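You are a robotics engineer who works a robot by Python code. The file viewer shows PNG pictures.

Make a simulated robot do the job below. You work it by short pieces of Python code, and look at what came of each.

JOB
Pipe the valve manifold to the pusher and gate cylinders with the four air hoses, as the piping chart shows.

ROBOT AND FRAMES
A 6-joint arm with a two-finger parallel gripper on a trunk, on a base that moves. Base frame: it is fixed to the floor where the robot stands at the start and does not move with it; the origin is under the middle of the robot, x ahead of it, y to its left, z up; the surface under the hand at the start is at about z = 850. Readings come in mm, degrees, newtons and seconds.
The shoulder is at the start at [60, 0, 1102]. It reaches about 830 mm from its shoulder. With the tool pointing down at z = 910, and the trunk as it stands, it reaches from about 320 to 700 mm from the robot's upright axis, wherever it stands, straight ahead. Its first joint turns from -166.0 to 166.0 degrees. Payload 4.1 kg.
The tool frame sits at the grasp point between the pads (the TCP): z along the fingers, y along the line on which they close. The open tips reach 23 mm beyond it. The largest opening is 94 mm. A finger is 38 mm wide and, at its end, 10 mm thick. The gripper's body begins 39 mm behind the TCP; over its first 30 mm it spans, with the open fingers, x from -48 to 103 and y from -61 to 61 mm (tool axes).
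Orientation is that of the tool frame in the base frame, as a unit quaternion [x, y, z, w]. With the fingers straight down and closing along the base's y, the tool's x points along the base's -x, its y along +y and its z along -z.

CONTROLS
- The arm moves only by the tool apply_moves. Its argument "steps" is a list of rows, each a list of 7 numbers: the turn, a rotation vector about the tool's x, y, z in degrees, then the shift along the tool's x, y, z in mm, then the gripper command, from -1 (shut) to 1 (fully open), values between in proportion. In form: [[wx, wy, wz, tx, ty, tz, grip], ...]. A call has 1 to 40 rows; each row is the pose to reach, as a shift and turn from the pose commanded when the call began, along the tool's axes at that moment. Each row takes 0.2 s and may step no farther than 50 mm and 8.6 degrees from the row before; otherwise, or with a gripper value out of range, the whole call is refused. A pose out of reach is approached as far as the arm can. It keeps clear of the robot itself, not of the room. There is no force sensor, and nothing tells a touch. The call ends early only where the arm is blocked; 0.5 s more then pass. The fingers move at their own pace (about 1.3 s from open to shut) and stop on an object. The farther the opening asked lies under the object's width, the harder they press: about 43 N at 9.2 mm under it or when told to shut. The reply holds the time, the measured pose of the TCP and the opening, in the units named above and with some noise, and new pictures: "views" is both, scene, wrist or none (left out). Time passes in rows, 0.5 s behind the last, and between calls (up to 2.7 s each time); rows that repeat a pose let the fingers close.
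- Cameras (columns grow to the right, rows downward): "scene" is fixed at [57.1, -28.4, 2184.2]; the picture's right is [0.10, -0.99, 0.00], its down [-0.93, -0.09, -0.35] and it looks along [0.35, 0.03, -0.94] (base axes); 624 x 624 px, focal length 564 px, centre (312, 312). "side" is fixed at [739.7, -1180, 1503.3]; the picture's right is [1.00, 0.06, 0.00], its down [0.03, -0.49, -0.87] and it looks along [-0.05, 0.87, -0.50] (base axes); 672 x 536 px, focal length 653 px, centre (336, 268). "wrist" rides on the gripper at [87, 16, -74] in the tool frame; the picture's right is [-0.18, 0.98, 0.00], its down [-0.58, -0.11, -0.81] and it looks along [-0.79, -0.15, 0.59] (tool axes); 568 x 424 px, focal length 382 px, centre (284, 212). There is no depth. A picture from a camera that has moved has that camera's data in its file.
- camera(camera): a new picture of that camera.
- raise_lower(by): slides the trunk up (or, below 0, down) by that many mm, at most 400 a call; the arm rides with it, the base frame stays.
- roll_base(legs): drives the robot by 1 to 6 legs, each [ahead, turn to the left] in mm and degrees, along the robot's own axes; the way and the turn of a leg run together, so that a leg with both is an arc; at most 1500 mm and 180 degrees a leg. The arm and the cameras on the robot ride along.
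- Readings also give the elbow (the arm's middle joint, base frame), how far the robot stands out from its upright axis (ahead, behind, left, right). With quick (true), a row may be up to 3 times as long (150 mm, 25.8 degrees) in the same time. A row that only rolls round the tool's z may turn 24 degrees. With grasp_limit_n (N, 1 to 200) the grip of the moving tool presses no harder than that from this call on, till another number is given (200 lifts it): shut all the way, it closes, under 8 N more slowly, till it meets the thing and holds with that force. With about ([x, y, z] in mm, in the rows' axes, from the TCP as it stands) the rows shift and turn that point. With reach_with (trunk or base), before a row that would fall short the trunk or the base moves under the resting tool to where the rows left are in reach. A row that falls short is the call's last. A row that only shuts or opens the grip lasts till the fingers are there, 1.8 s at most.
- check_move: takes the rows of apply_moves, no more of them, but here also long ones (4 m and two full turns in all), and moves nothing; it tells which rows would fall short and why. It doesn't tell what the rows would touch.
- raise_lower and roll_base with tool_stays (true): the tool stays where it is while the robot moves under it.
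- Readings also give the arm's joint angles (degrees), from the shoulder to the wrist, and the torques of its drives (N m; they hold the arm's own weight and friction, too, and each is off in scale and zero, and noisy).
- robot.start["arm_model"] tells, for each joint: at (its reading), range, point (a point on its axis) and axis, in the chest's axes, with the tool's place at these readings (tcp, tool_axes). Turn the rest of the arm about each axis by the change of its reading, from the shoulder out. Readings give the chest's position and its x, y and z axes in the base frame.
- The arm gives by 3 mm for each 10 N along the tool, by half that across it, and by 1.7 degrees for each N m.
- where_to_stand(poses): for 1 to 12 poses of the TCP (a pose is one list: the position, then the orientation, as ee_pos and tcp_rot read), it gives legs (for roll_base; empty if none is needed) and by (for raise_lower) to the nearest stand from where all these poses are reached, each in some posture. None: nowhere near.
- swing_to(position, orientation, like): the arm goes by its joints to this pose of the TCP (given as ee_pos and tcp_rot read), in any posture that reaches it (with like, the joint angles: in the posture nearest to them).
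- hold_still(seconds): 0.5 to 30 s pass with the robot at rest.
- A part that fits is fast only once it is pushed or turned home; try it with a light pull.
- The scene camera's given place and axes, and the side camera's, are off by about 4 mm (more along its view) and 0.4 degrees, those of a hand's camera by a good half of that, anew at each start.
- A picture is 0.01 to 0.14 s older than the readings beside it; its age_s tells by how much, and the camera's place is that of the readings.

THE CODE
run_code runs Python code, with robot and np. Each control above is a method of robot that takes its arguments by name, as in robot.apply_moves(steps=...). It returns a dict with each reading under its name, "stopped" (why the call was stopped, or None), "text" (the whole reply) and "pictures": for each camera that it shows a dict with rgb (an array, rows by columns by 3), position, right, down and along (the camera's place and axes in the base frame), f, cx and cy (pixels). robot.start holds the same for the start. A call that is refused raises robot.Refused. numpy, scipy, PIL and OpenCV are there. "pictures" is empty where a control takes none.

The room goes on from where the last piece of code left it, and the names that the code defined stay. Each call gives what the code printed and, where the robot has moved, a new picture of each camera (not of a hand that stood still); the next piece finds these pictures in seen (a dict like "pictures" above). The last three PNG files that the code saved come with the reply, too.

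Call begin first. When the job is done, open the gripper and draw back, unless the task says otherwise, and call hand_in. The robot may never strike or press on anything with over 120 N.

Request:
begin()

```text
The code runs in /workdir/runs/start0.
time_s: 0.0
ee_pos: [359.0, -221.1, 1191.2]
tcp_rot: [-0.001, 1.0, 0.0, -0.001]
grip_width: 94.2
joint angles: [36.3, 0.0, 0.0, 103.8, 0.0, 76.2, -36.4]
joint torques: [0.02, -12.39, 0.54, -5.31, -0.06, 0.09, 0.06]
elbow: [88.0, -18.2, 1412.4]
trunk travel left (down, up): [-532.0, 58.0]
robot x, y, heading: [1.2, -3.9, -0.2]
stands out: [412.0, 255.0, 276.0, 281.0]
chest position: [0.0, -0.1, 1101.7]
chest axes: [[1.0, 0.0, 0.0], [0.0, 1.0, 0.0], [0.0, 0.0, 1.0]]
at 0 s; pictures: scene, wrist, side
```

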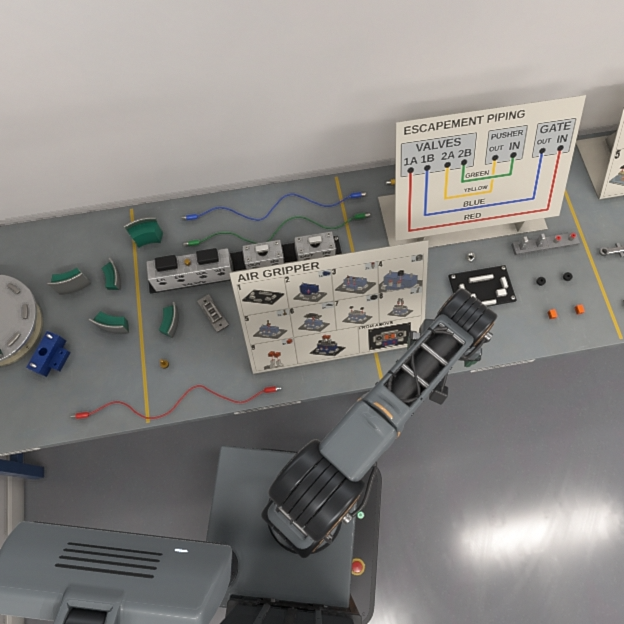

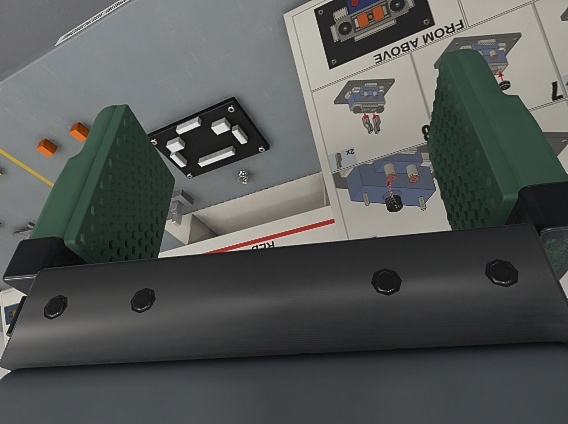

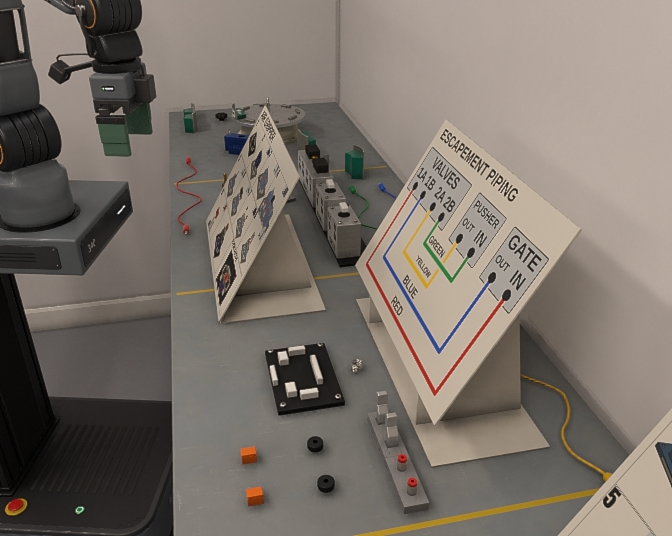

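```python
from PIL import Image
import cv2, json
print({k:(v if k not in('pictures','text') else '') for k,v in robot.start.items()})
for k,p in robot.start['pictures'].items():
    print(k,{a:b for a,b in p.items() if a!='rgb'})
def crop(p,box,s=4,name='c.png'):
    im=Image.fromarray(p['rgb']).crop(box)
    im=im.resize((int(im.width*s),int(im.height*s)),Image.BICUBIC); im.save(name)
P=robot.start['pictures']
crop(P['scene'],(130,170,410,350),4,'a.png')
crop(P['scene'],(380,80,620,260),4,'b.png')
crop(P['side'],(160,90,440,340),4,'c.png')
```

```text
{'stopped': None, 'text': '', 'time_s': 0.0, 'ee_pos': [359.0, -221.1, 1191.2], 'tcp_rot': [-0.001, 1.0, 0.0, -0.001], 'grip_width': 94.2, 'joint angles': [36.3, 0.0, 0.0, 103.8, 0.0, 76.2, -36.4], 'joint torques': [0.02, -12.39, 0.54, -5.31, -0.06, 0.09, 0.06], 'elbow': [88.0, -18.2, 1412.4], 'trunk travel left (down, up)': [-532.0, 58.0], 'robot x, y, heading': [1.2, -3.9, -0.2], 'stands out': [412.0, 255.0, 276.0, 281.0], 'chest position': [0.0, -0.1, 1101.7], 'chest axes': [[1.0, 0.0, 0.0], [0.0, 1.0, 0.0], [0.0, 0.0, 1.0]], 'pictures': '', 'arm_model': {'at': [36.33, 0.02, 0.0, 103.79, 0.01, 76.19, -36.35], 'range': [[-164.0, 164.0], [-84.0, 118.0], [0.0, 0.0], [2.0, 147.0], [-164.0, 164.0], [-115.0, 115.0], [-172.0, 172.0]], 'point': [[60.0, 0.0, -160.8], [60.0, 0.0, 0.1], [60.0, 0.0, 93.7], [89.3, -21.5, 312.2], [180.6, -88.7, 321.7], [359.8, -220.4, 267.0], [359.8, -220.4, 197.0]], 'axis': [[0.0, 0.0, -1.0], [0.5924, 0.8057, 0.0], [0.0, 0.0, 0.0], [0.5924, 0.8057, 0.0], [0.7824, -0.5753, -0.2387], [0.5924, 0.8056, 0.0001], [0.0001, 0.0001, -1.0]], 'slides': [False, False, False, False, False, False, False], 'tcp': [359.8, -220.4, 90.0], 'tool_axes': [[-1.0, -0.0004, -0.0001], [-0.0004, 1.0, 0.0001], [0.0001, 0.0001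, -1.0]]}}
scene {'position': array([  57.1,  -28.4, 2184.2]), 'right': array([ 0.1  , -0.995,  0.   ]), 'down': array([-0.9329, -0.0938, -0.3478]), 'along': array([ 0.346 ,  0.0348, -0.9376]), 'f': 564.3, 'cx': 312.0, 'cy': 312.0, 'age_s': 0.037}
wrist {'position': array([ 272.6, -205.6, 1265.6]), 'right': array([ 1.841e-01,  9.829e-01, -6.000e-04]), 'down': array([ 0.5816, -0.1084,  0.8063]), 'along': array([ 0.7924, -0.1488, -0.5915]), 'f': 382.2, 'cx': 284.0, 'cy': 212.0, 'age_s': 0.027}
side {'position': array([  739.7, -1180. ,  1503.3]), 'right': array([0.9983, 0.0578, 0.    ]), 'down': array([ 0.0287, -0.4946, -0.8687]), 'along': array([-0.0502,  0.8672, -0.4954]), 'f': 652.8, 'cx': 336.0, 'cy': 268.0, 'age_s': 0.029}
at 0 s; pictures: a.png, b.png, c.png
```

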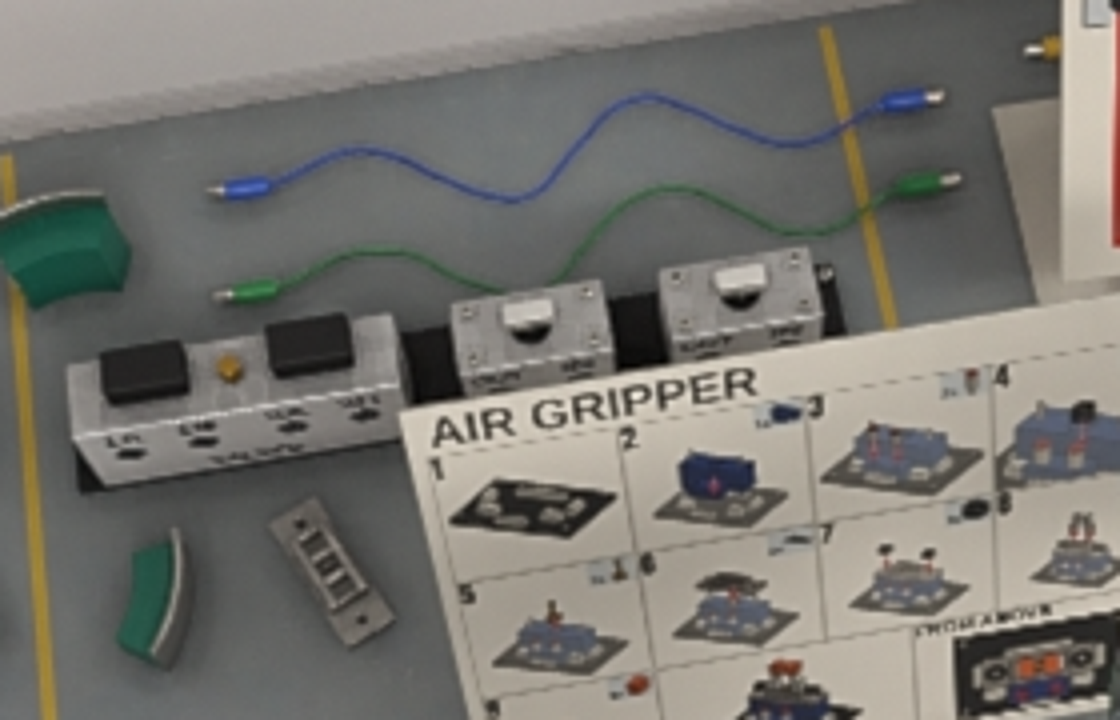

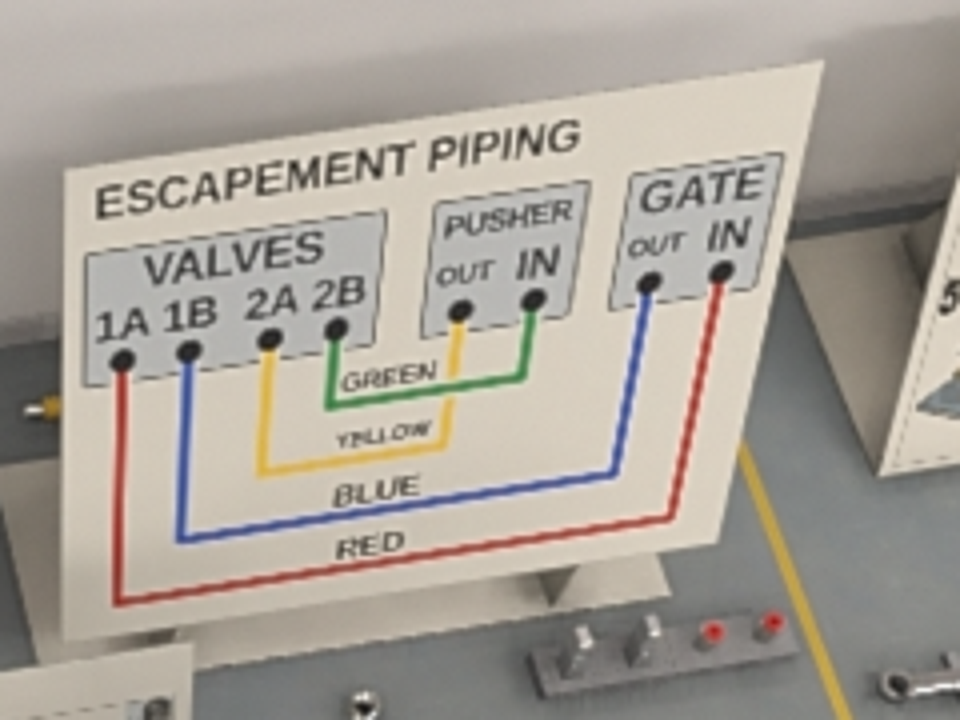

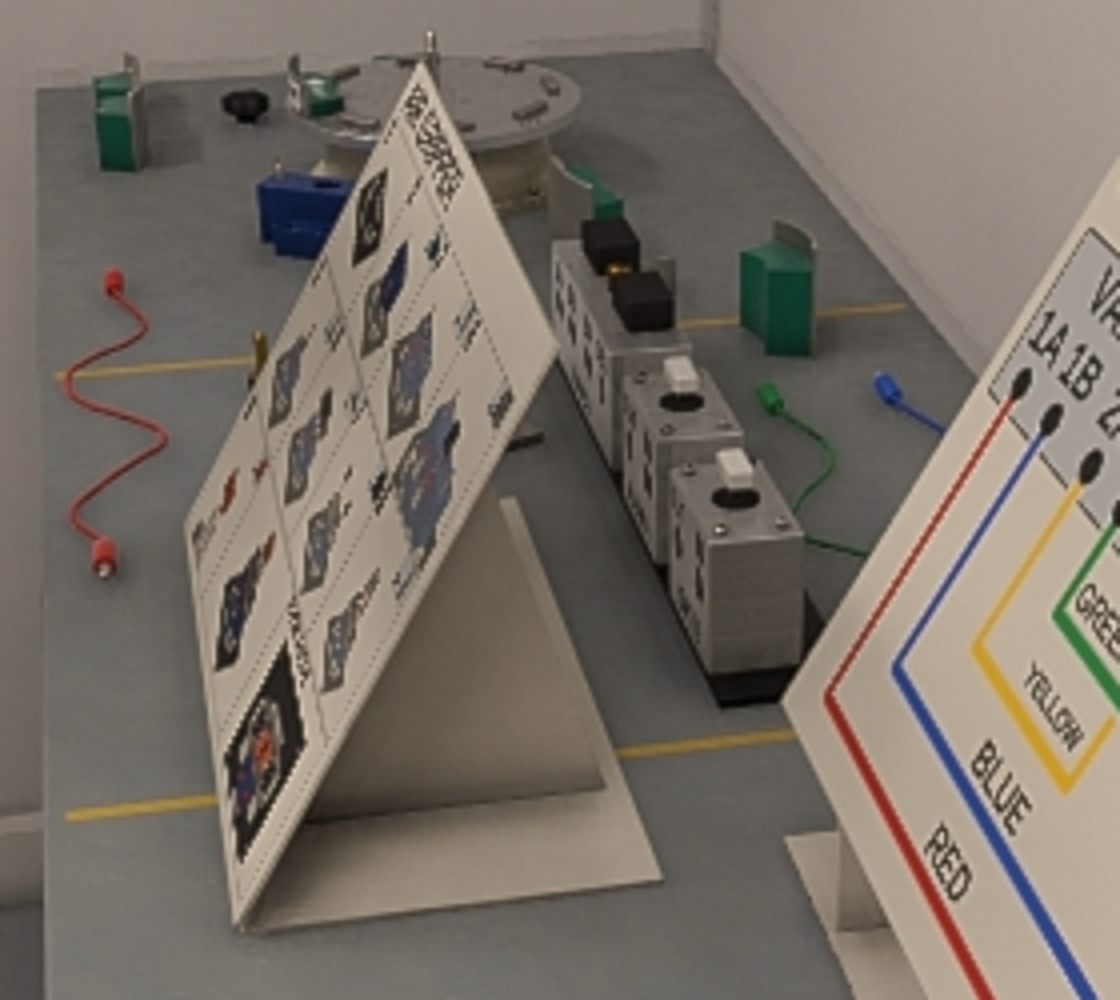

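```python
from scipy.spatial.transform import Rotation as Rot
np.set_printoptions(precision=1,suppress=True,linewidth=150)
def ray(p,u,v):
    d=np.array(p['along'])+np.array(p['right'])*(u-p['cx'])/p['f']+np.array(p['down'])*(v-p['cy'])/p['f']
    return np.array(p['position'],float),d/np.linalg.norm(d)
def onz(p,u,v,z=850):
    o,d=ray(p,u,v); return o+d*(z-o[2])/d[2]
def proj(p,X):
    d=np.array(X,float)-p['position']
    z=d@p['along']; return np.array([p['cx']+p['f']*(d@p['right'])/z,p['cy']+p['f']*(d@p['down'])/z]).T
def tri(obs):
    A=np.zeros((3,3));b=np.zeros(3)
    for p,u,v in obs:
        o,d=ray(p,u,v);M=np.eye(3)-np.outer(d,d);A+=M;b+=M@o
    X=np.linalg.solve(A,b)
    return X,[np.round(proj(p,X)-[u,v],1).tolist() for p,u,v in obs]
S=P['scene'];D=P['side']
for n,uv in dict(redL=(80,414),redR=(270,390),blueL=(191,217),blueR=(355,195),greenL=(193,243),greenR=(359,216),yel=(392,182),edgeL=(0,454),edgeR=(624,338),wallL=(130,205),wallR=(380,170),boardBL=(252,374),boardBR=(415,349),small1=(205,296),small2=(219,331),brass=(164,363),greenpc=(168,320)).items():
    print(n,onz(S,*uv))
print('board TL',tri([(S,230.5,272.5),(D,265,105.5)]))
print('board TR',tri([(S,428,241),(D,299,177)]))
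print('board BL',tri([(S,252,374),(D,206,221)]))
print('board BR',onz(D,219,322))
print('board foot',onz(D,325,310),onz(D,288,214))
print('chart TL',tri([(S,396,122),(D,447,120)]))
print('chart TR',tri([(S,586,95.5),(D,580,229)]))
print('chart BL',tri([(S,396,240),(D,356,265)]))
print('chart BR',tri([(S,559.5,215.5),(D,434,423)]))
print('chart foot',onz(D,357,300),onz(D,432,465),onz(D,549,447))
print('gate top fr',tri([(S,335.5,249),(D,337,226)]))
print('gate top br',tri([(S,332,232),(D,361,224)]))
print('man top fl',tri([(S,148,278.5),(D,298,150.5)]))
print('yellow',onz(D,607,476),onz(D,523,377))
```

```text
redL [238.8 540.9 850. ]
redR [340.8 101.4 850. ]
blueL [788.1 372.2 850. ]
blueR [900.4 -61.7 850. ]
greenL [711.4 353.3 850. ]
greenR [836.3 -77.2 850. ]
yel [ 951.9 -160.1  850. ]
edgeL [129.9 702.2 850. ]
edgeR [ 558.4 -755.4  850. ]
wallL [808.1 543.3 850. ]
wallR [ 987.5 -124.9  850. ]
boardBL [375.5 149.7 850. ]
boardBR [ 478.1 -240.9  850. ]
small1 [565.5 296.8 850. ]
small2 [476.1 246.5 850. ]
brass [381.3 367.1 850. ]
greenpc [492.  378.4 850. ]
board TL (array([ 514.4,  185.6, 1118.7]), [[0.5, 2.6], [2.2, -1.3]])
board TR (array([ 629.1, -217.4, 1119.3]), [[0.3, 2.0], [2.3, -1.3]])
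board BL (array([369.5, 146.8, 860.5]), [[0.4, 1.5], [1.5, -0.6]])
board BR [ 478.6 -240.3  850. ]
board foot [ 662.5 -191.2  850. ] [545.4 214.2 850. ]
chart TL (array([ 865.4, -127.7, 1190.5]), [[-0.1, 3.5], [3.6, -2.8]])
chart TR (array([ 971.5, -533. , 1196.1]), [[-0.7, 3.7], [6.0, -4.2]])
chart BL (array([ 721.4, -171. ,  937.2]), [[0.3, 2.1], [2.6, -1.4]])
chart BR (array([ 828.2, -573.1,  944.5]), [[0.2, 1.6], [2.9, -1.5]])
chart foot [ 719.4 -154.1  850. ] [ 830.5 -553.5  850. ] [ 992.1 -511.7  850. ]
gate top fr (array([679.5, -24.5, 941.5]), [[0.4, 2.2], [2.4, -1.3]])
gate top br (array([726. , -11.7, 940.8]), [[0.3, 2.0], [2.2, -1.3]])
man top fl (array([555.7, 416.3, 939. ]), [[0.6, 2.8], [2.3, -1.3]])
yellow [1055.6 -559.3  850. ] [ 985.1 -362.8  850. ]
at 0 s; pictures: none, as the robot has not moved
```

```python
import time, pickle
TH=np.radians(16.0)
RT=Rot.from_euler('z',TH).as_matrix()   # table frame -> base
def W(t): return np.asarray(t,float)@RT.T
def T(w): return np.asarray(w,float)@RT
AM=robot.start['arm_model']
st={'r':robot.start,'g':1.0}
def upd(r,sync=False):
    st['r']=r
    if sync:
        st['p']=np.array(r['ee_pos'],float); st['R']=Rot.from_quat(r['tcp_rot']).as_matrix()
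    return r
upd(robot.start,True)
st['p']=np.array([359.8,-220.5,1191.7]); st['R']=np.array([[-1,0,0],[0,1,0],[0,0,-1.]])
R0=np.array([[-1,0,0],[0,1,0],[0,0,-1.]])
def ori(yaw=0,pitch=0,roll=0):
    # table frame. yaw 0: camera looks along +u (camera on robot side). pitch>0: fingers point ahead (-x tool). roll>0 about the look direction
    return RT@Rot.from_euler('z',yaw,degrees=True).as_matrix()@Rot.from_euler('x',roll,degrees=True).as_matrix()@Rot.from_euler('y',-pitch,degrees=True).as_matrix()@R0
def rows_for(way,step=30,astep=6,g=None):
    p0,Ra=st['p'],st['R']; rows=[]; pc,Rc=p0,Ra
    g=st['g'] if g is None else g
    for p,R in way:
        rv=Rot.from_matrix(Rc.T@R).as_rotvec()
        n=int(max(1,np.ceil(np.linalg.norm(p-pc)/step-1e-6),np.ceil(np.degrees(np.linalg.norm(rv))/astep-1e-6)))
        for i in range(1,n+1):
            pi=pc+(p-pc)*i/n; Ri=Rc@Rot.from_rotvec(rv*i/n).as_matrix()
            rows.append((pi,Ri))
        pc,Rc=p,R
    return rows
def enc(poses,g):
    return [list(np.degrees(Rot.from_matrix(st['R'].T@R).as_rotvec()))+list(st['R'].T@(p-st['p']))+[g] for p,R in poses]
def status(r=None):
    r=r or st['r']
    Rm=Rot.from_quat(r['tcp_rot']).as_matrix()
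    print('t',r['time_s'],'tcp(T)',T(r['ee_pos']),'err',T(np.array(r['ee_pos'])-st['p']),'aerr',np.degrees(Rot.from_matrix(st['R'].T@Rm).as_rotvec()),'w',r['grip_width'],'q',r['joint angles'],'stop',r['stopped'])
def go(way,step=30,astep=6,g=None,views='none',quiet=False,**kw):
    # way: list of (table-frame pos, base-frame R or None)
    if g is not None: st['g']=g
    w=[];Rl=st['R']
    for p,R in way:
        Rl=Rl if R is None else R
        w.append((W(p),Rl))
    poses=rows_for(w,step,astep)
    while poses:
        ch,poses=poses[:40],poses[40:]
        r=robot.apply_moves(steps=[[float(x) for x in a] for a in enc(ch,st['g'])],views=views if not poses else 'none',**kw)
        st['p'],st['R']=ch[-1]; upd(r)
        if r['stopped']:
            print('STOPPED',r['text']); upd(r,True); raise RuntimeError('stopped')
    if not quiet: status(r)
    return r
def here(): return T(st['p'])
def fk(q,chest=None):
    r=st['r']
    cp=np.array(r['chest position']) if chest is None else chest[0]
    cR=np.array(r['chest axes']).T if chest is None else chest[1]
    R=np.eye(3);t=np.zeros(3);pts=[];Rs=[]
    for i in range(7):
        a=np.array(AM['axis'][i]);c=np.array(AM['point'][i])
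        pts.append(cR@(R@c+t)+cp)
        if np.linalg.norm(a)>0.5:
            Ri=Rot.from_rotvec(a/np.linalg.norm(a)*np.radians(q[i]-AM['at'][i])).as_matrix()
            t=R@(c-Ri@c)+t; R=R@Ri
        Rs.append(cR@R)
    tcp=cR@(R@np.array(AM['tcp'])+t)+cp
    return tcp,cR@R@np.array(AM['tool_axes']).T,np.array(pts),Rs
shots={}
def shot(name,cam='wrist',save=True,s=2):
    r=robot.camera(camera=cam); p=r['pictures'][cam]; p=dict(p)
    p['ee']=np.array(r.get('ee_pos',st['r']['ee_pos']),float); p['q']=np.array(r.get('tcp_rot',st['r']['tcp_rot']),float)
    p['cmd']=(st['p'].copy(),st['R'].copy()); p['cam']=cam
    shots[name]=p
    if save: crop(p,(0,0,p['rgb'].shape[1],p['rgb'].shape[0]),s,name+'.png')
    return p
r=robot.raise_lower(by=55); print(r['text']); upd(r,True)
print(fk(r['joint angles'])[0])
r=go([((420,100,1250),ori(0,-10))])
print(r['text'])
p=shot('w1'); print({k:v for k,v in p.items() if k!='rgb'})
```

```text
time_s: 1.3
ee_pos: [360.3, -220.7, 1245.4]
tcp_rot: [-0.001, 1.0, 0.0, -0.001]
grip_width: 94.2
joint angles: [36.4, 0.0, 0.0, 103.6, 0.0, 76.4, -36.4]
joint torques: [0.01, -12.98, 0.38, -5.39, -0.05, 0.22, 0.09]
elbow: [91.1, -20.1, 1462.9]
trunk travel left (down, up): [-587.0, 3.0]
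robot x, y, heading: [1.2, -3.9, -0.2]
stands out: [412.0, 255.0, 276.0, 281.0]
chest position: [0.4, 0.5, 1153.7]
chest axes: [[1.0, 0.0, 0.0], [0.0, 1.0, -0.0001], [0.0, 0.0001, 1.0]]
[ 360.  -220.3 1245. ]
t 4.7 tcp(T) [ 419.2  101.  1252.6] err [-0.8  1.   2.6] aerr [ 0.3  0.  -0. ] w 94.2 q [-32.8, 6.7, 0.0, 95.2, 2.6, 87.8, 16.5] stop None
time_s: 4.7
ee_pos: [375.1, 212.6, 1252.6]
tcp_rot: [-0.139, 0.986, -0.015, -0.086]
grip_width: 94.2
joint angles: [-32.8, 6.7, 0.0, 95.2, 2.6, 87.8, 16.5]
joint torques: [0.54, -14.78, 0.44, -5.24, 0.07, 0.32, 0.01]
elbow: [121.5, 39.7, 1460.6]
joints allow a turn about the tool's z of: [150.0, -180.0]
trunk travel left (down, up): [-587.0, 3.0]
robot x, y, heading: [1.2, -3.9, -0.2]
stands out: [461.0, 255.0, 279.0, 268.0]
chest position: [0.5, 0.5, 1153.7]
chest axes: [[1.0, 0.0, -0.0001], [0.0, 1.0, -0.0001], [0.0001, 0.0001, 1.0]]
{'position': array([ 300.3,  208.4, 1340.5]), 'right': array([-0.1,  1. , -0. ]), 'down': array([0.7, 0.1, 0.7]), 'along': array([ 0.7,  0. , -0.7]), 'f': 382.2, 'cx': 284.0, 'cy': 212.0, 'age_s': 0.037, 'ee': array([ 375.1,  212.6, 1252.6]), 'q': array([-0.1,  1. , -0. , -0.1]), 'cmd': (array([ 376.2,  211.9, 1250. ]), array([[-0.9, -0.3, -0.2],
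       [-0.3,  1. , -0. ],
       [ 0.2,  0. , -1. ]])), 'cam': 'wrist'}
at 5 s; pictures: scene, wrist, side, w1.png
```

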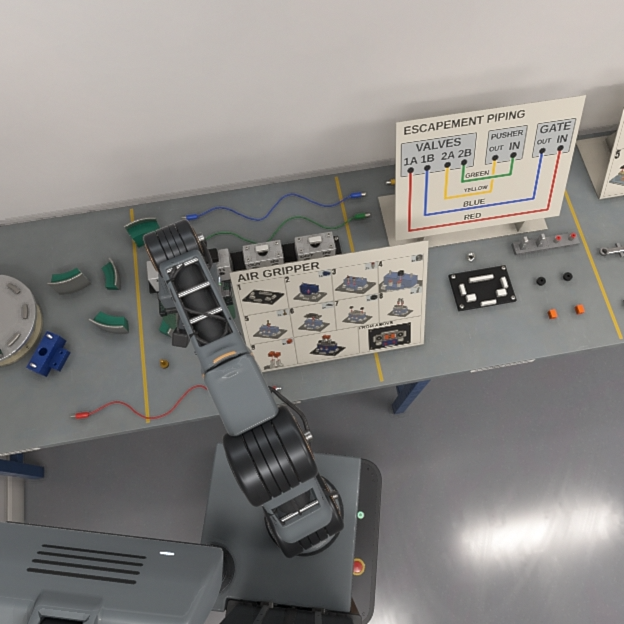

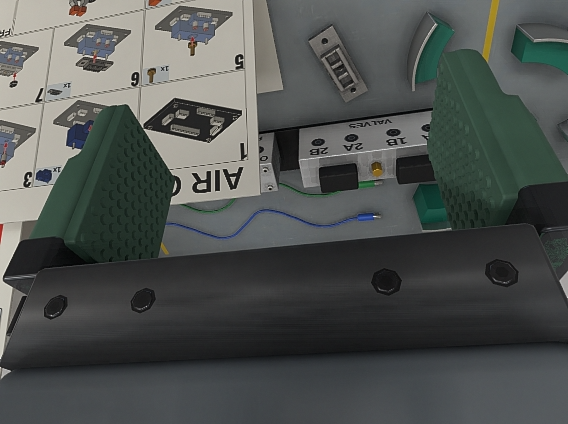

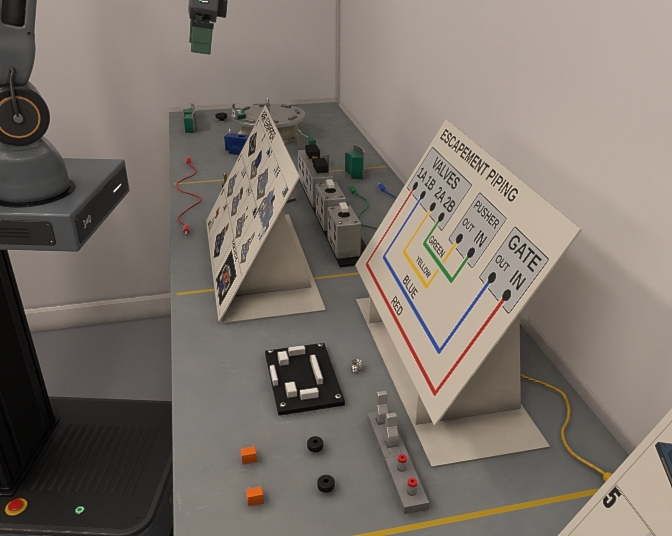

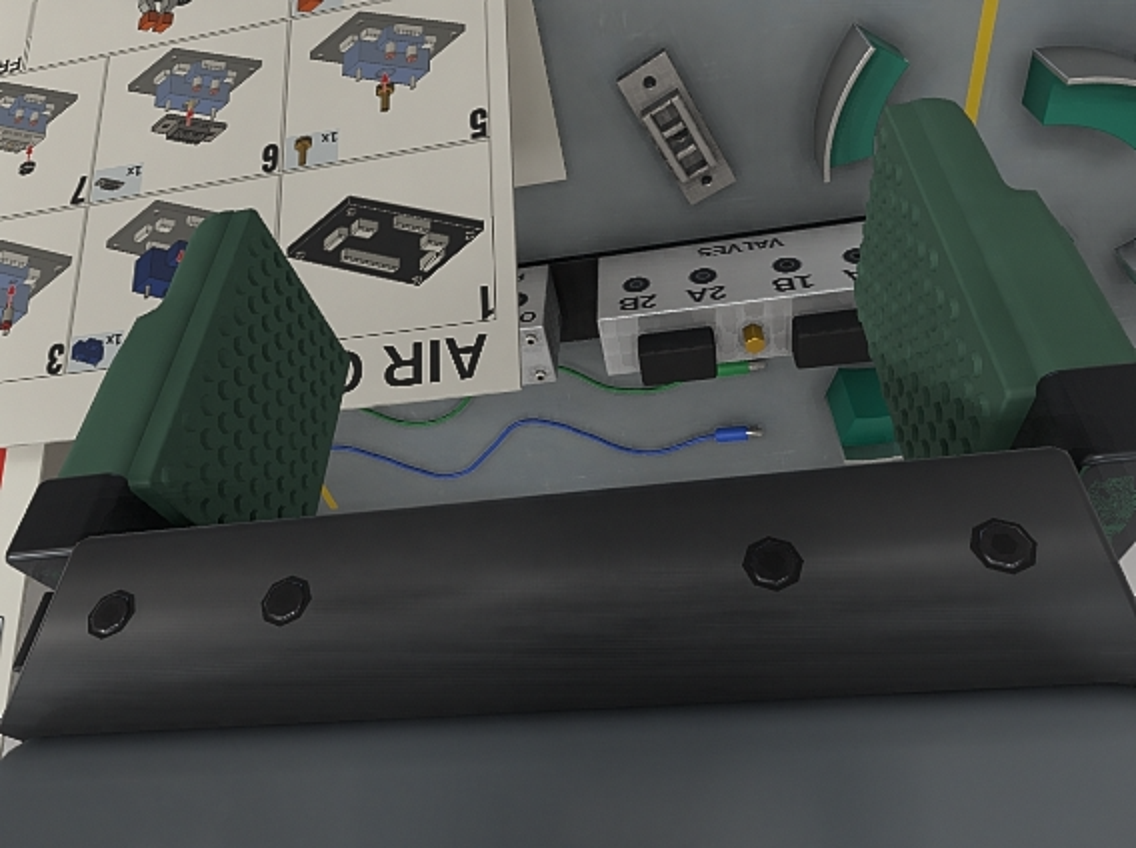

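```python
def resync(n=4):
    ps=[];qs=[]
    for i in range(n):
        r=robot.hold_still(seconds=0.5); ps.append(r['ee_pos']); qs.append(r['tcp_rot'])
    upd(r); st['p']=np.mean(ps,0); st['R']=Rot.from_quat(qs).mean().as_matrix()
    return np.std(ps,0),np.degrees((Rot.from_quat(qs)*Rot.from_quat(qs).mean().inv()).as_rotvec().std(0))
np.set_printoptions(precision=2,suppress=True,linewidth=150)
print(resync(6))
go([((500,200,1200),ori(-30,0)),((540,190,1050),ori(-60,15))])
p=shot('w2')
```

```text
(array([0.04, 0.  , 0.04]), array([0., 0., 0.]))
t 10.6 tcp(T) [ 541.67  189.33 1046.7 ] err [ 1.67 -0.67 -3.3 ] aerr [-0.08  0.04  0.09] w 94.2 q [-44.0, 38.5, 0.0, 85.3, -17.8, 56.8, 98.1] stop None
at 11 s; pictures: scene, wrist, side, w2.png
```

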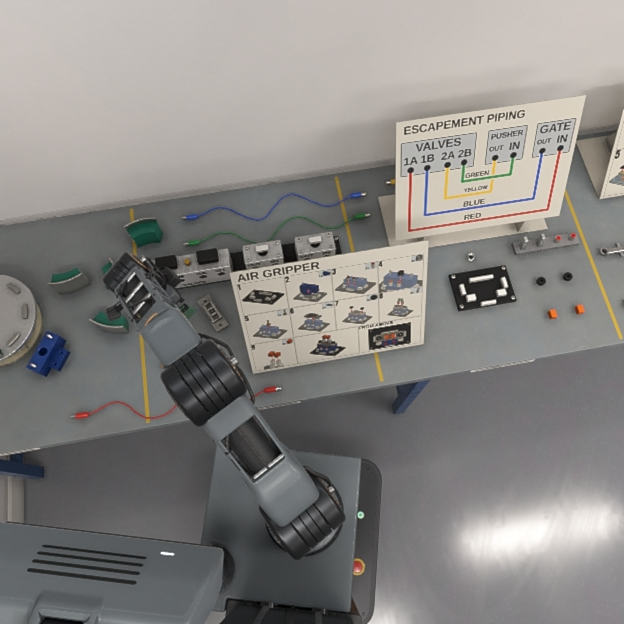

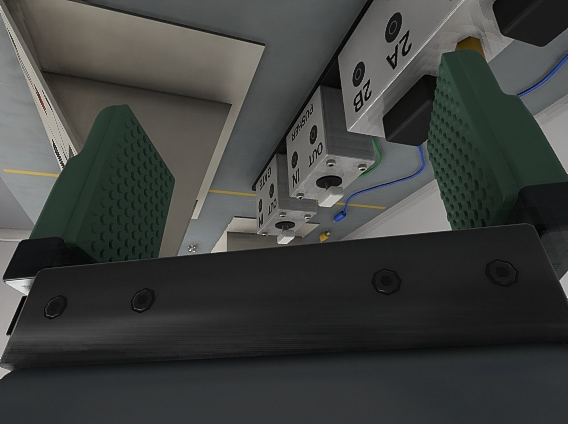

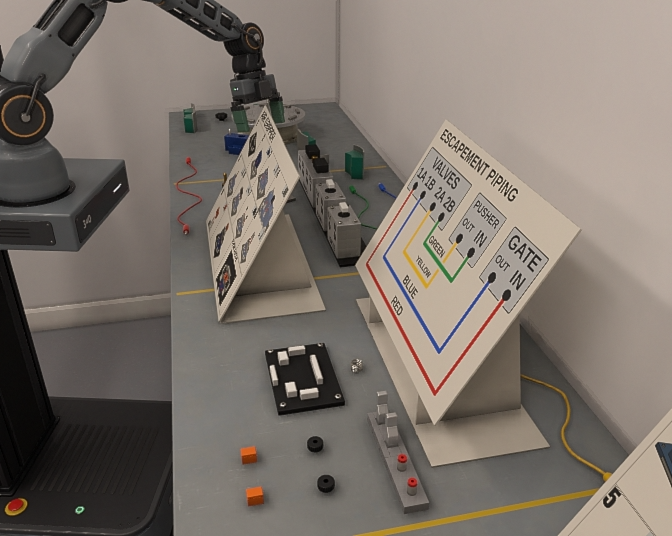

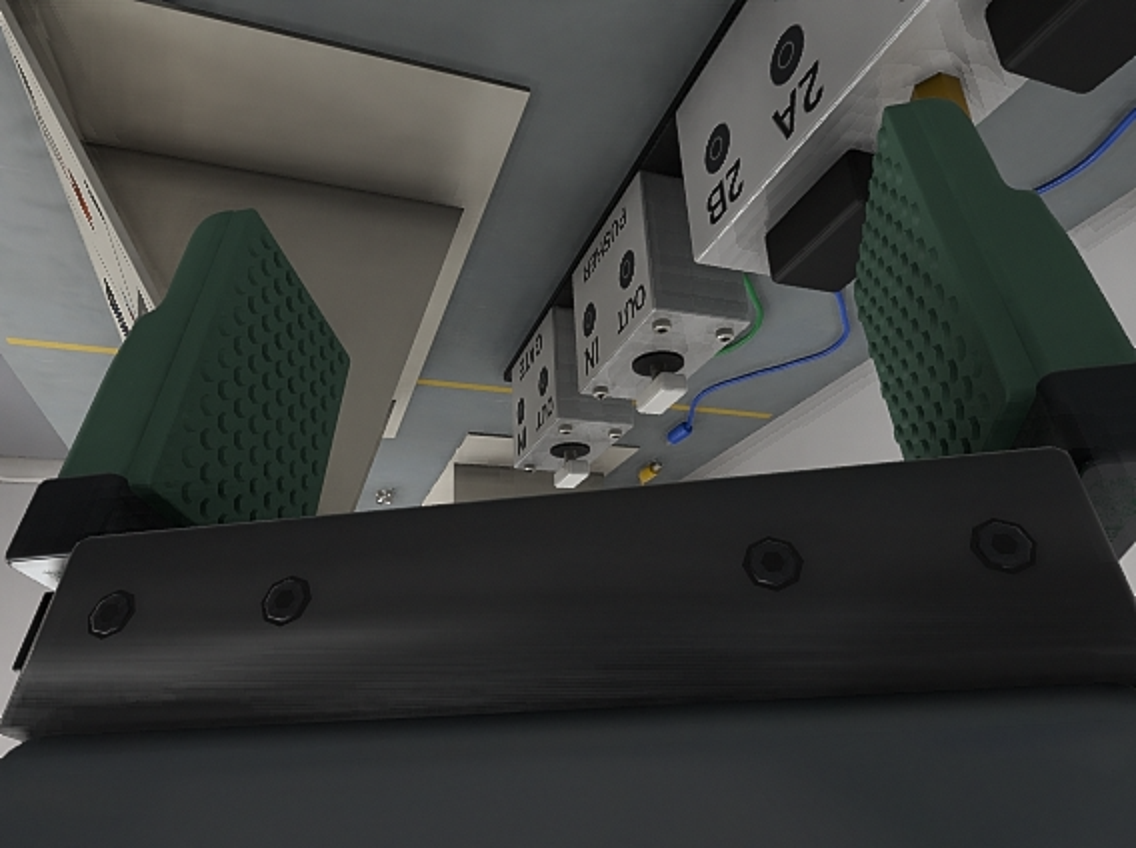

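```python
p=shots['w2']
def onu(p,x,y,u):
    o,d=ray(p,x,y);o=T(o);d=T(d);return o+d*(u-o[0])/d[0]
def onv(p,x,y,v):
    o,d=ray(p,x,y);o=T(o);d=T(d);return o+d*(v-o[1])/d[1]
def tz(p,x,y,z=850): return T(onz(p,x,y,z))
a=tz(p,461/2,209/2,853);print('rib corner',a,'foot corner',tz(p,529/2,90/2,853),tz(p,397/2,436/2,853))
print('rib up',onv(p,357/2,510/2,a[1]),'rib front',onv(p,88/2,145/2,a[1]))
for n,(x,y) in dict(A2=(787,55),B2=(717,148),PO=(627,269),PI=(589,320),GO=(543,381),GI=(521,411)).items(): print(n,onu(p,x/2,y/2,648))
print(tri([(shots['w1'],703/2,275/2),(p,787/2,55/2)]),T(tri([(shots['w1'],703/2,275/2),(p,787/2,55/2)])[0]))
go([((600,150,1100),ori(-90,25))])
p=shot('w3')
```

```text
rib corner [570.44 -24.6  853.  ] foot corner [580.65  58.8  853.  ] [ 583.72 -348.09  853.  ]
rib up [ 528.06  -24.6  1010.3 ] rib front [407.8  -24.6  853.87]
A2 [648.   132.75 889.34]
B2 [648.    86.01 889.08]
PO [648.    -1.44 889.34]
PI [648.   -53.32 889.44]
GO [ 648.   -135.61  889.1 ]
GI [ 648.   -185.84  889.5 ]
(array([577.75, 310.88, 898.16]), [[0.1, 0.5], [-0.8, -0.6]]) [641.06 139.58 898.16]
t 12.2 tcp(T) [ 600.72  148.57 1098.2 ] err [ 0.72 -1.43 -1.8 ] aerr [0.21 0.45 0.23] w 94.2 q [-39.6, 49.9, 0.0, 57.9, -22.4, 83.3, 118.8] stop None
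at 12 s; pictures: scene, wrist, side, w3.png
```

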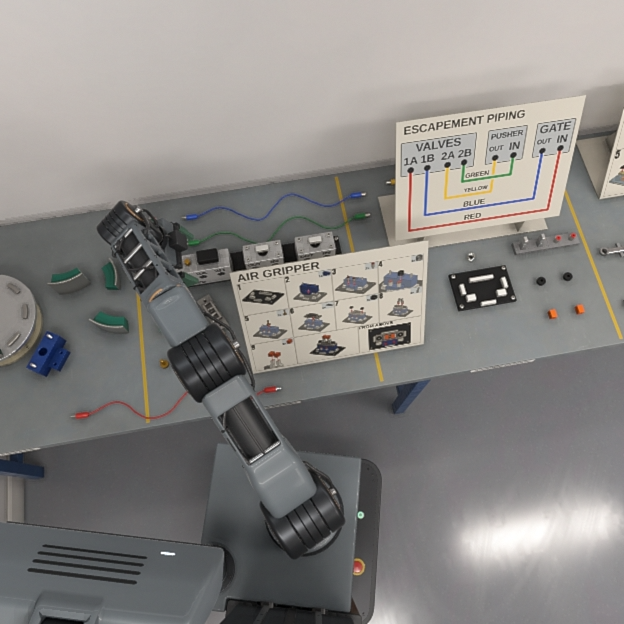

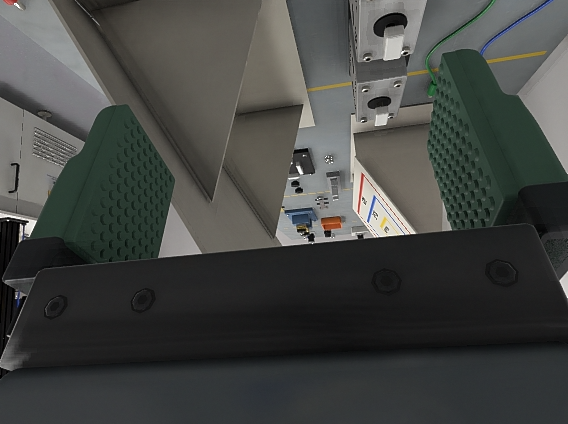

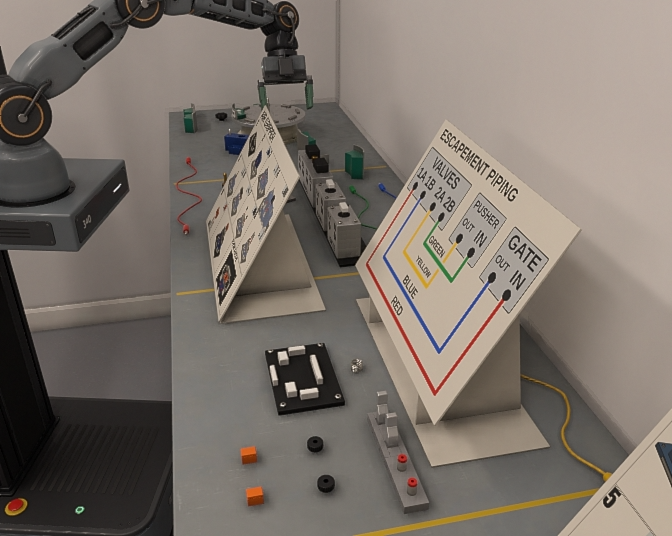

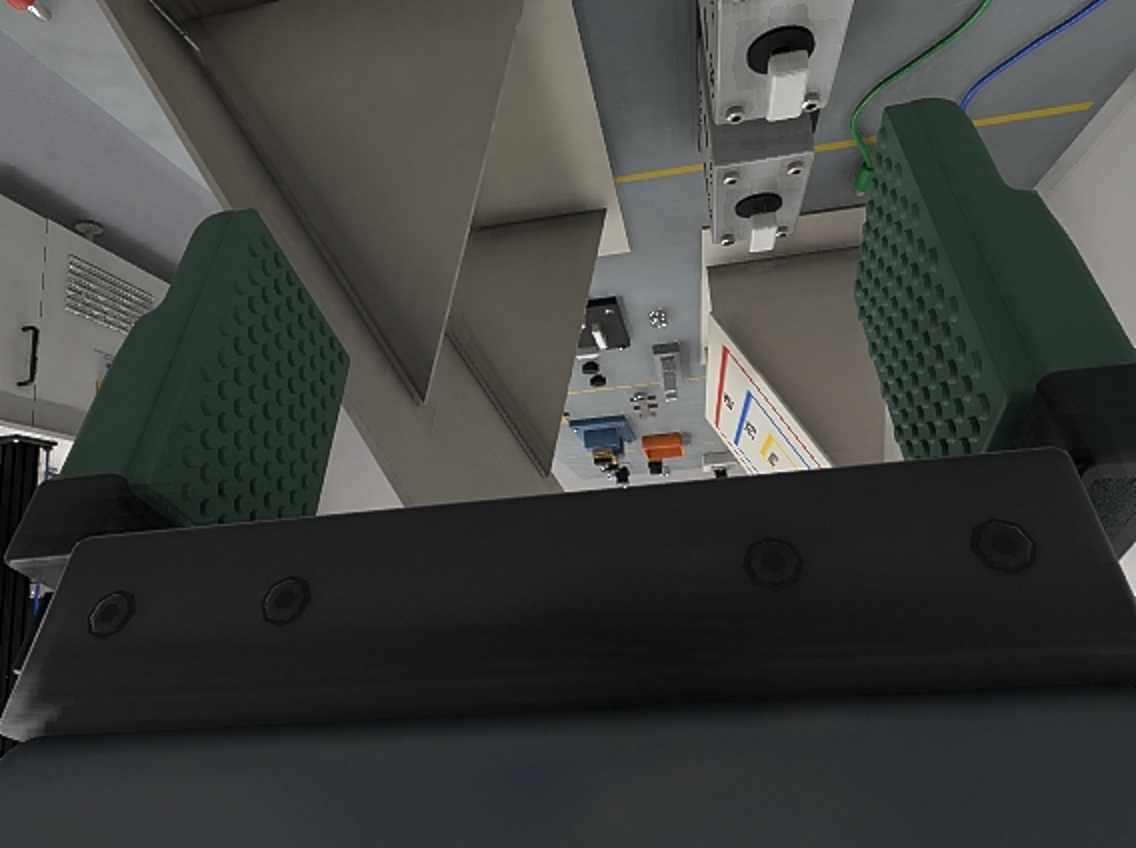

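```python
np.set_printoptions(precision=3,suppress=True,linewidth=150)
for n,p in shots.items():
    Rm=Rot.from_quat(p['q']).as_matrix()
    print(n,Rm.T@(p['position']-p['ee']),Rm.T@p['right'],Rm.T@p['along'],p['q'])
r=robot.camera(camera='wrist');print(r['text'],r.keys())
go([((540,190,1100),ori(-30,10)),((560,175,1020),ori(0,0))])
p=shot('w4')
print(fk(st['r']['joint angles'])[0],st['r']['ee_pos'])
```

```text
w1 [ 87.228  16.179 -73.95 ] [-0.184  0.983 -0.001] [-0.794 -0.148  0.59 ] [-0.139  0.986 -0.015 -0.086]
w2 [ 87.523  16.076 -74.696] [-0.185  0.983  0.001] [-0.792 -0.15   0.592] [ 0.372  0.919 -0.048  0.121]
w3 [ 86.272  17.745 -72.856] [-0.185  0.983  0.   ] [-0.792 -0.149  0.592] [ 0.59   0.779 -0.129  0.169]
taken dict_keys(['stopped', 'text', 'taken', 'pictures'])
t 16.0 tcp(T) [ 561.519  175.836 1019.5  ] err [ 1.519  0.836 -0.5  ] aerr [-0.324 -0.161  0.258] w 94.2 q [-36.8, 43.3, 0.0, 81.2, 0.3, 55.3, 20.8] stop None
[ 491.553  324.016 1018.339] [491.3, 323.8, 1019.5]
at 16 s; pictures: scene, wrist, side, w4.png
```

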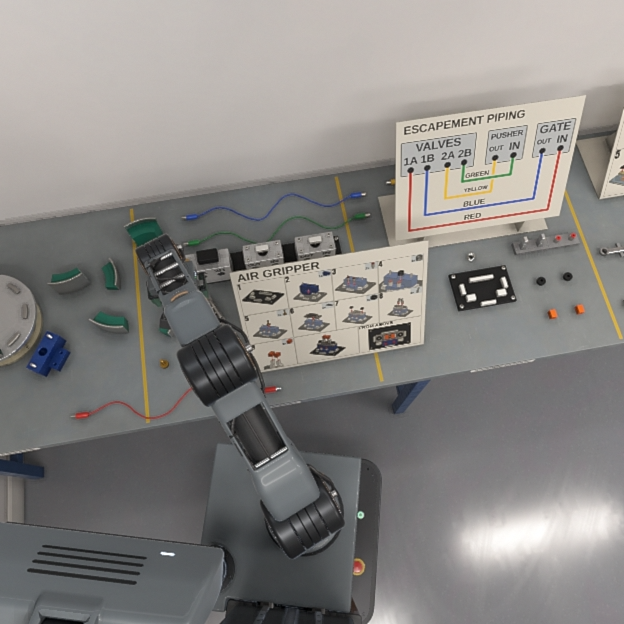

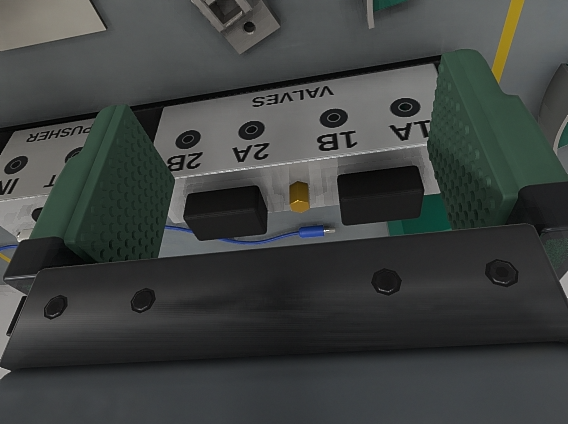

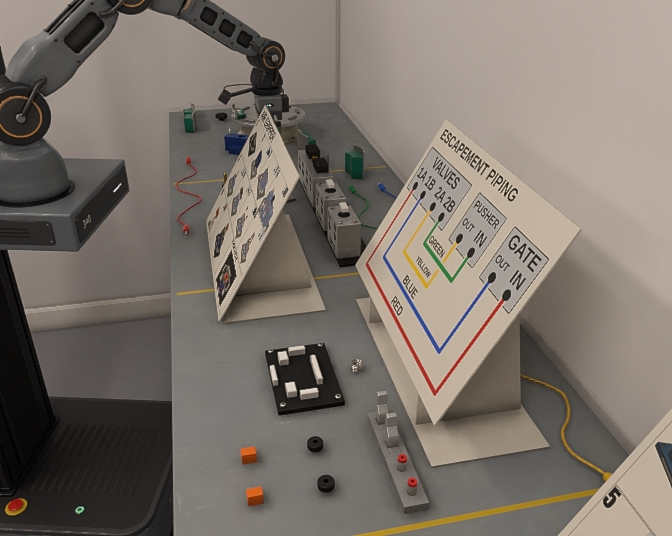

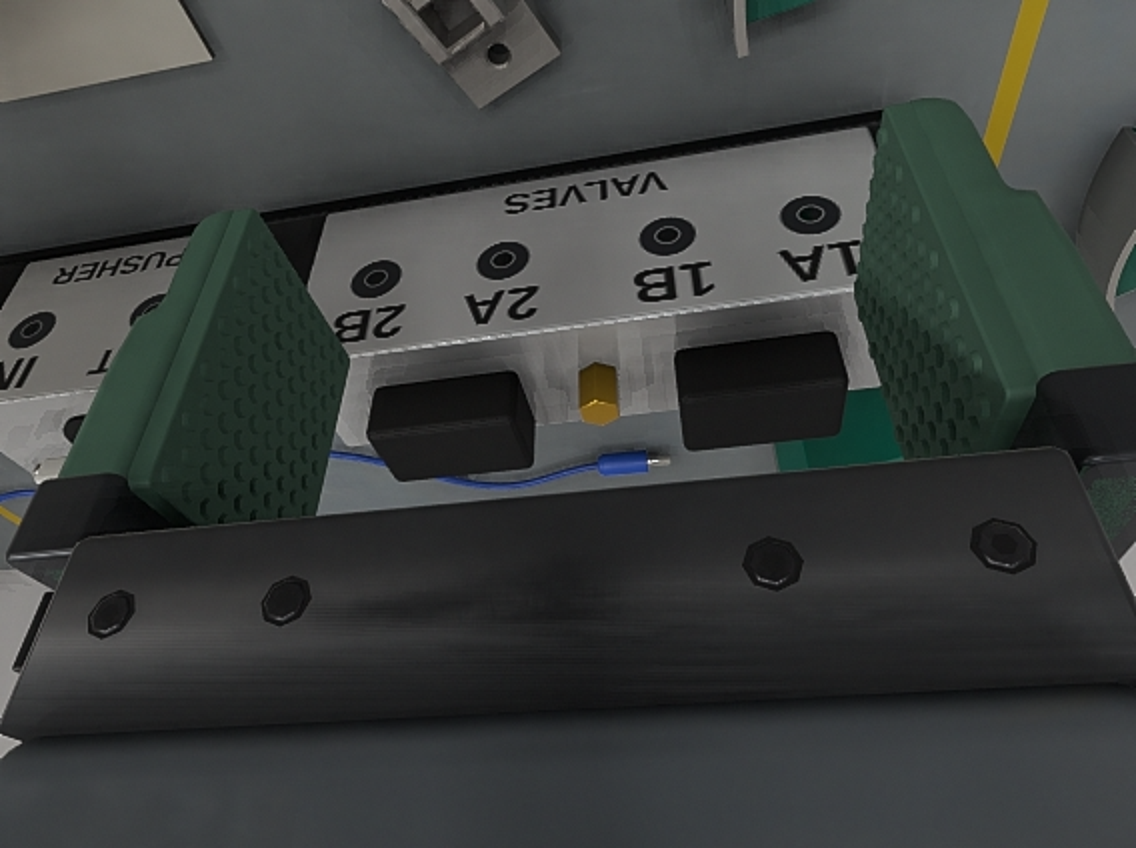

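```python
def shot(name,cam='wrist',save=True,s=2,wait=0.5):
    if wait: upd(robot.hold_still(seconds=wait))
    r=robot.camera(camera=cam); p=dict(r['pictures'][cam])
    p['ee']=np.array(st['r']['ee_pos'],float); p['q']=np.array(st['r']['tcp_rot'],float)
    p['cmd']=(st['p'].copy(),st['R'].copy()); p['cam']=cam; p['r']={k:v for k,v in st['r'].items() if k not in('pictures','text')}
    shots[name]=p
    if save: crop(p,(0,0,p['rgb'].shape[1],p['rgb'].shape[0]),s,name+'.png')
    return p
views=[((560,175,1020),(0,0,0)),((590,175,985),(0,0,0)),((590,210,985),(0,0,0)),((560,175,985),(0,15,0)),((520,175,1000),(0,15,0)),
((560,215,1000),(-35,5,0)),((570,240,1000),(-55,5,0)),((570,175,1010),(25,0,0)),((600,175,1010),(0,-15,0)),((570,190,1000),(0,5,-20)),((570,200,1010),(0,5,15)),((500,190,1080),(0,0,0)),((450,200,1060),(0,-15,0))]
for i,(pp,o) in enumerate(views):
    go([(pp,ori(*o))],quiet=True)
    p=shot('c%d'%i,save=False)
    Rm=Rot.from_quat(p['q']).as_matrix()
    print(i,Rm.T@(p['position']-p['ee']),'err',T(p['ee']-st['p']),'fk',T(fk(st['r']['joint angles'])[0]-p['ee']),st['r']['chest position'])
def mosaic(names,fn,box=(0,0,568,280),cols=3,s=1):
    w,h=int((box[2]-box[0])*s),int((box[3]-box[1])*s)
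    M=Image.new('RGB',(w*cols,h*int(np.ceil(len(names)/cols))))
    for i,n in enumerate(names): M.paste(Image.fromarray(shots[n]['rgb']).crop(box).resize((w,h),Image.BICUBIC),(w*(i%cols),h*(i//cols)))
    M.save(fn)
mosaic(['c%d'%i for i in range(13)],'m.png')
crop(shots['c3'],(150,60,430,230),4,'a.png')
```

```text
0 [ 87.572  14.289 -74.692] err [ 2.055  0.89  -1.2  ] fk [-0.058  0.256 -1.063] [0.4, 0.6, 1153.7]
1 [ 87.17   14.355 -74.773] err [ 3.017  2.207 -0.1  ] fk [ 0.184  0.18  -0.268] [0.4, 0.6, 1153.7]
2 [ 87.281  14.698 -74.672] err [ 1.14   0.931 -1.1  ] fk [ 0.646  1.175 -0.674] [0.4, 0.6, 1153.7]
3 [ 87.059  15.176 -72.557] err [0.063 0.109 0.1  ] fk [ 1.138  0.259 -2.154] [0.4, 0.5, 1153.7]
4 [ 86.248  16.766 -74.92 ] err [ 0.901 -0.417 -0.   ] fk [ 0.812  0.875 -2.115] [0.4, 0.6, 1153.7]
5 [ 85.925  14.882 -75.496] err [-0.215  0.864 -0.9  ] fk [ 0.914  0.507 -0.322] [0.4, 0.6, 1153.7]
6 [ 85.548  16.393 -73.427] err [ 1.225  1.609 -0.   ] fk [ 0.675  0.296 -1.242] [0.4, 0.6, 1153.7]
7 [ 88.739  15.371 -74.845] err [ 2.48   0.606 -1.9  ] fk [-0.119 -0.17  -0.017] [0.4, 0.6, 1153.7]
8 [ 87.835  14.128 -75.007] err [ 2.466  0.33  -1.   ] fk [-0.73   0.681 -0.759] [0.4, 0.6, 1153.7]
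9 [ 86.739  14.287 -74.359] err [ 0.298  1.94  -1.3  ] fk [ 1.524 -0.848  0.195] [0.4, 0.6, 1153.7]
10 [ 87.466  14.68  -74.896] err [3.645 1.799 0.7  ] fk [ 0.012 -0.38  -0.95 ] [0.4, 0.6, 1153.7]
11 [ 87.587  15.374 -72.967] err [ 1.628 -2.088 -0.1  ] fk [ 0.143  0.628 -2.203] [0.4, 0.6, 1153.7]
12 [ 88.524  14.473 -73.979] err [ 1.352  0.144 -1.7  ] fk [ 0.332 -0.1   -0.368] [0.4, 0.6, 1153.7]
at 39 s; pictures: scene, wrist, side, m.png, a.png
```

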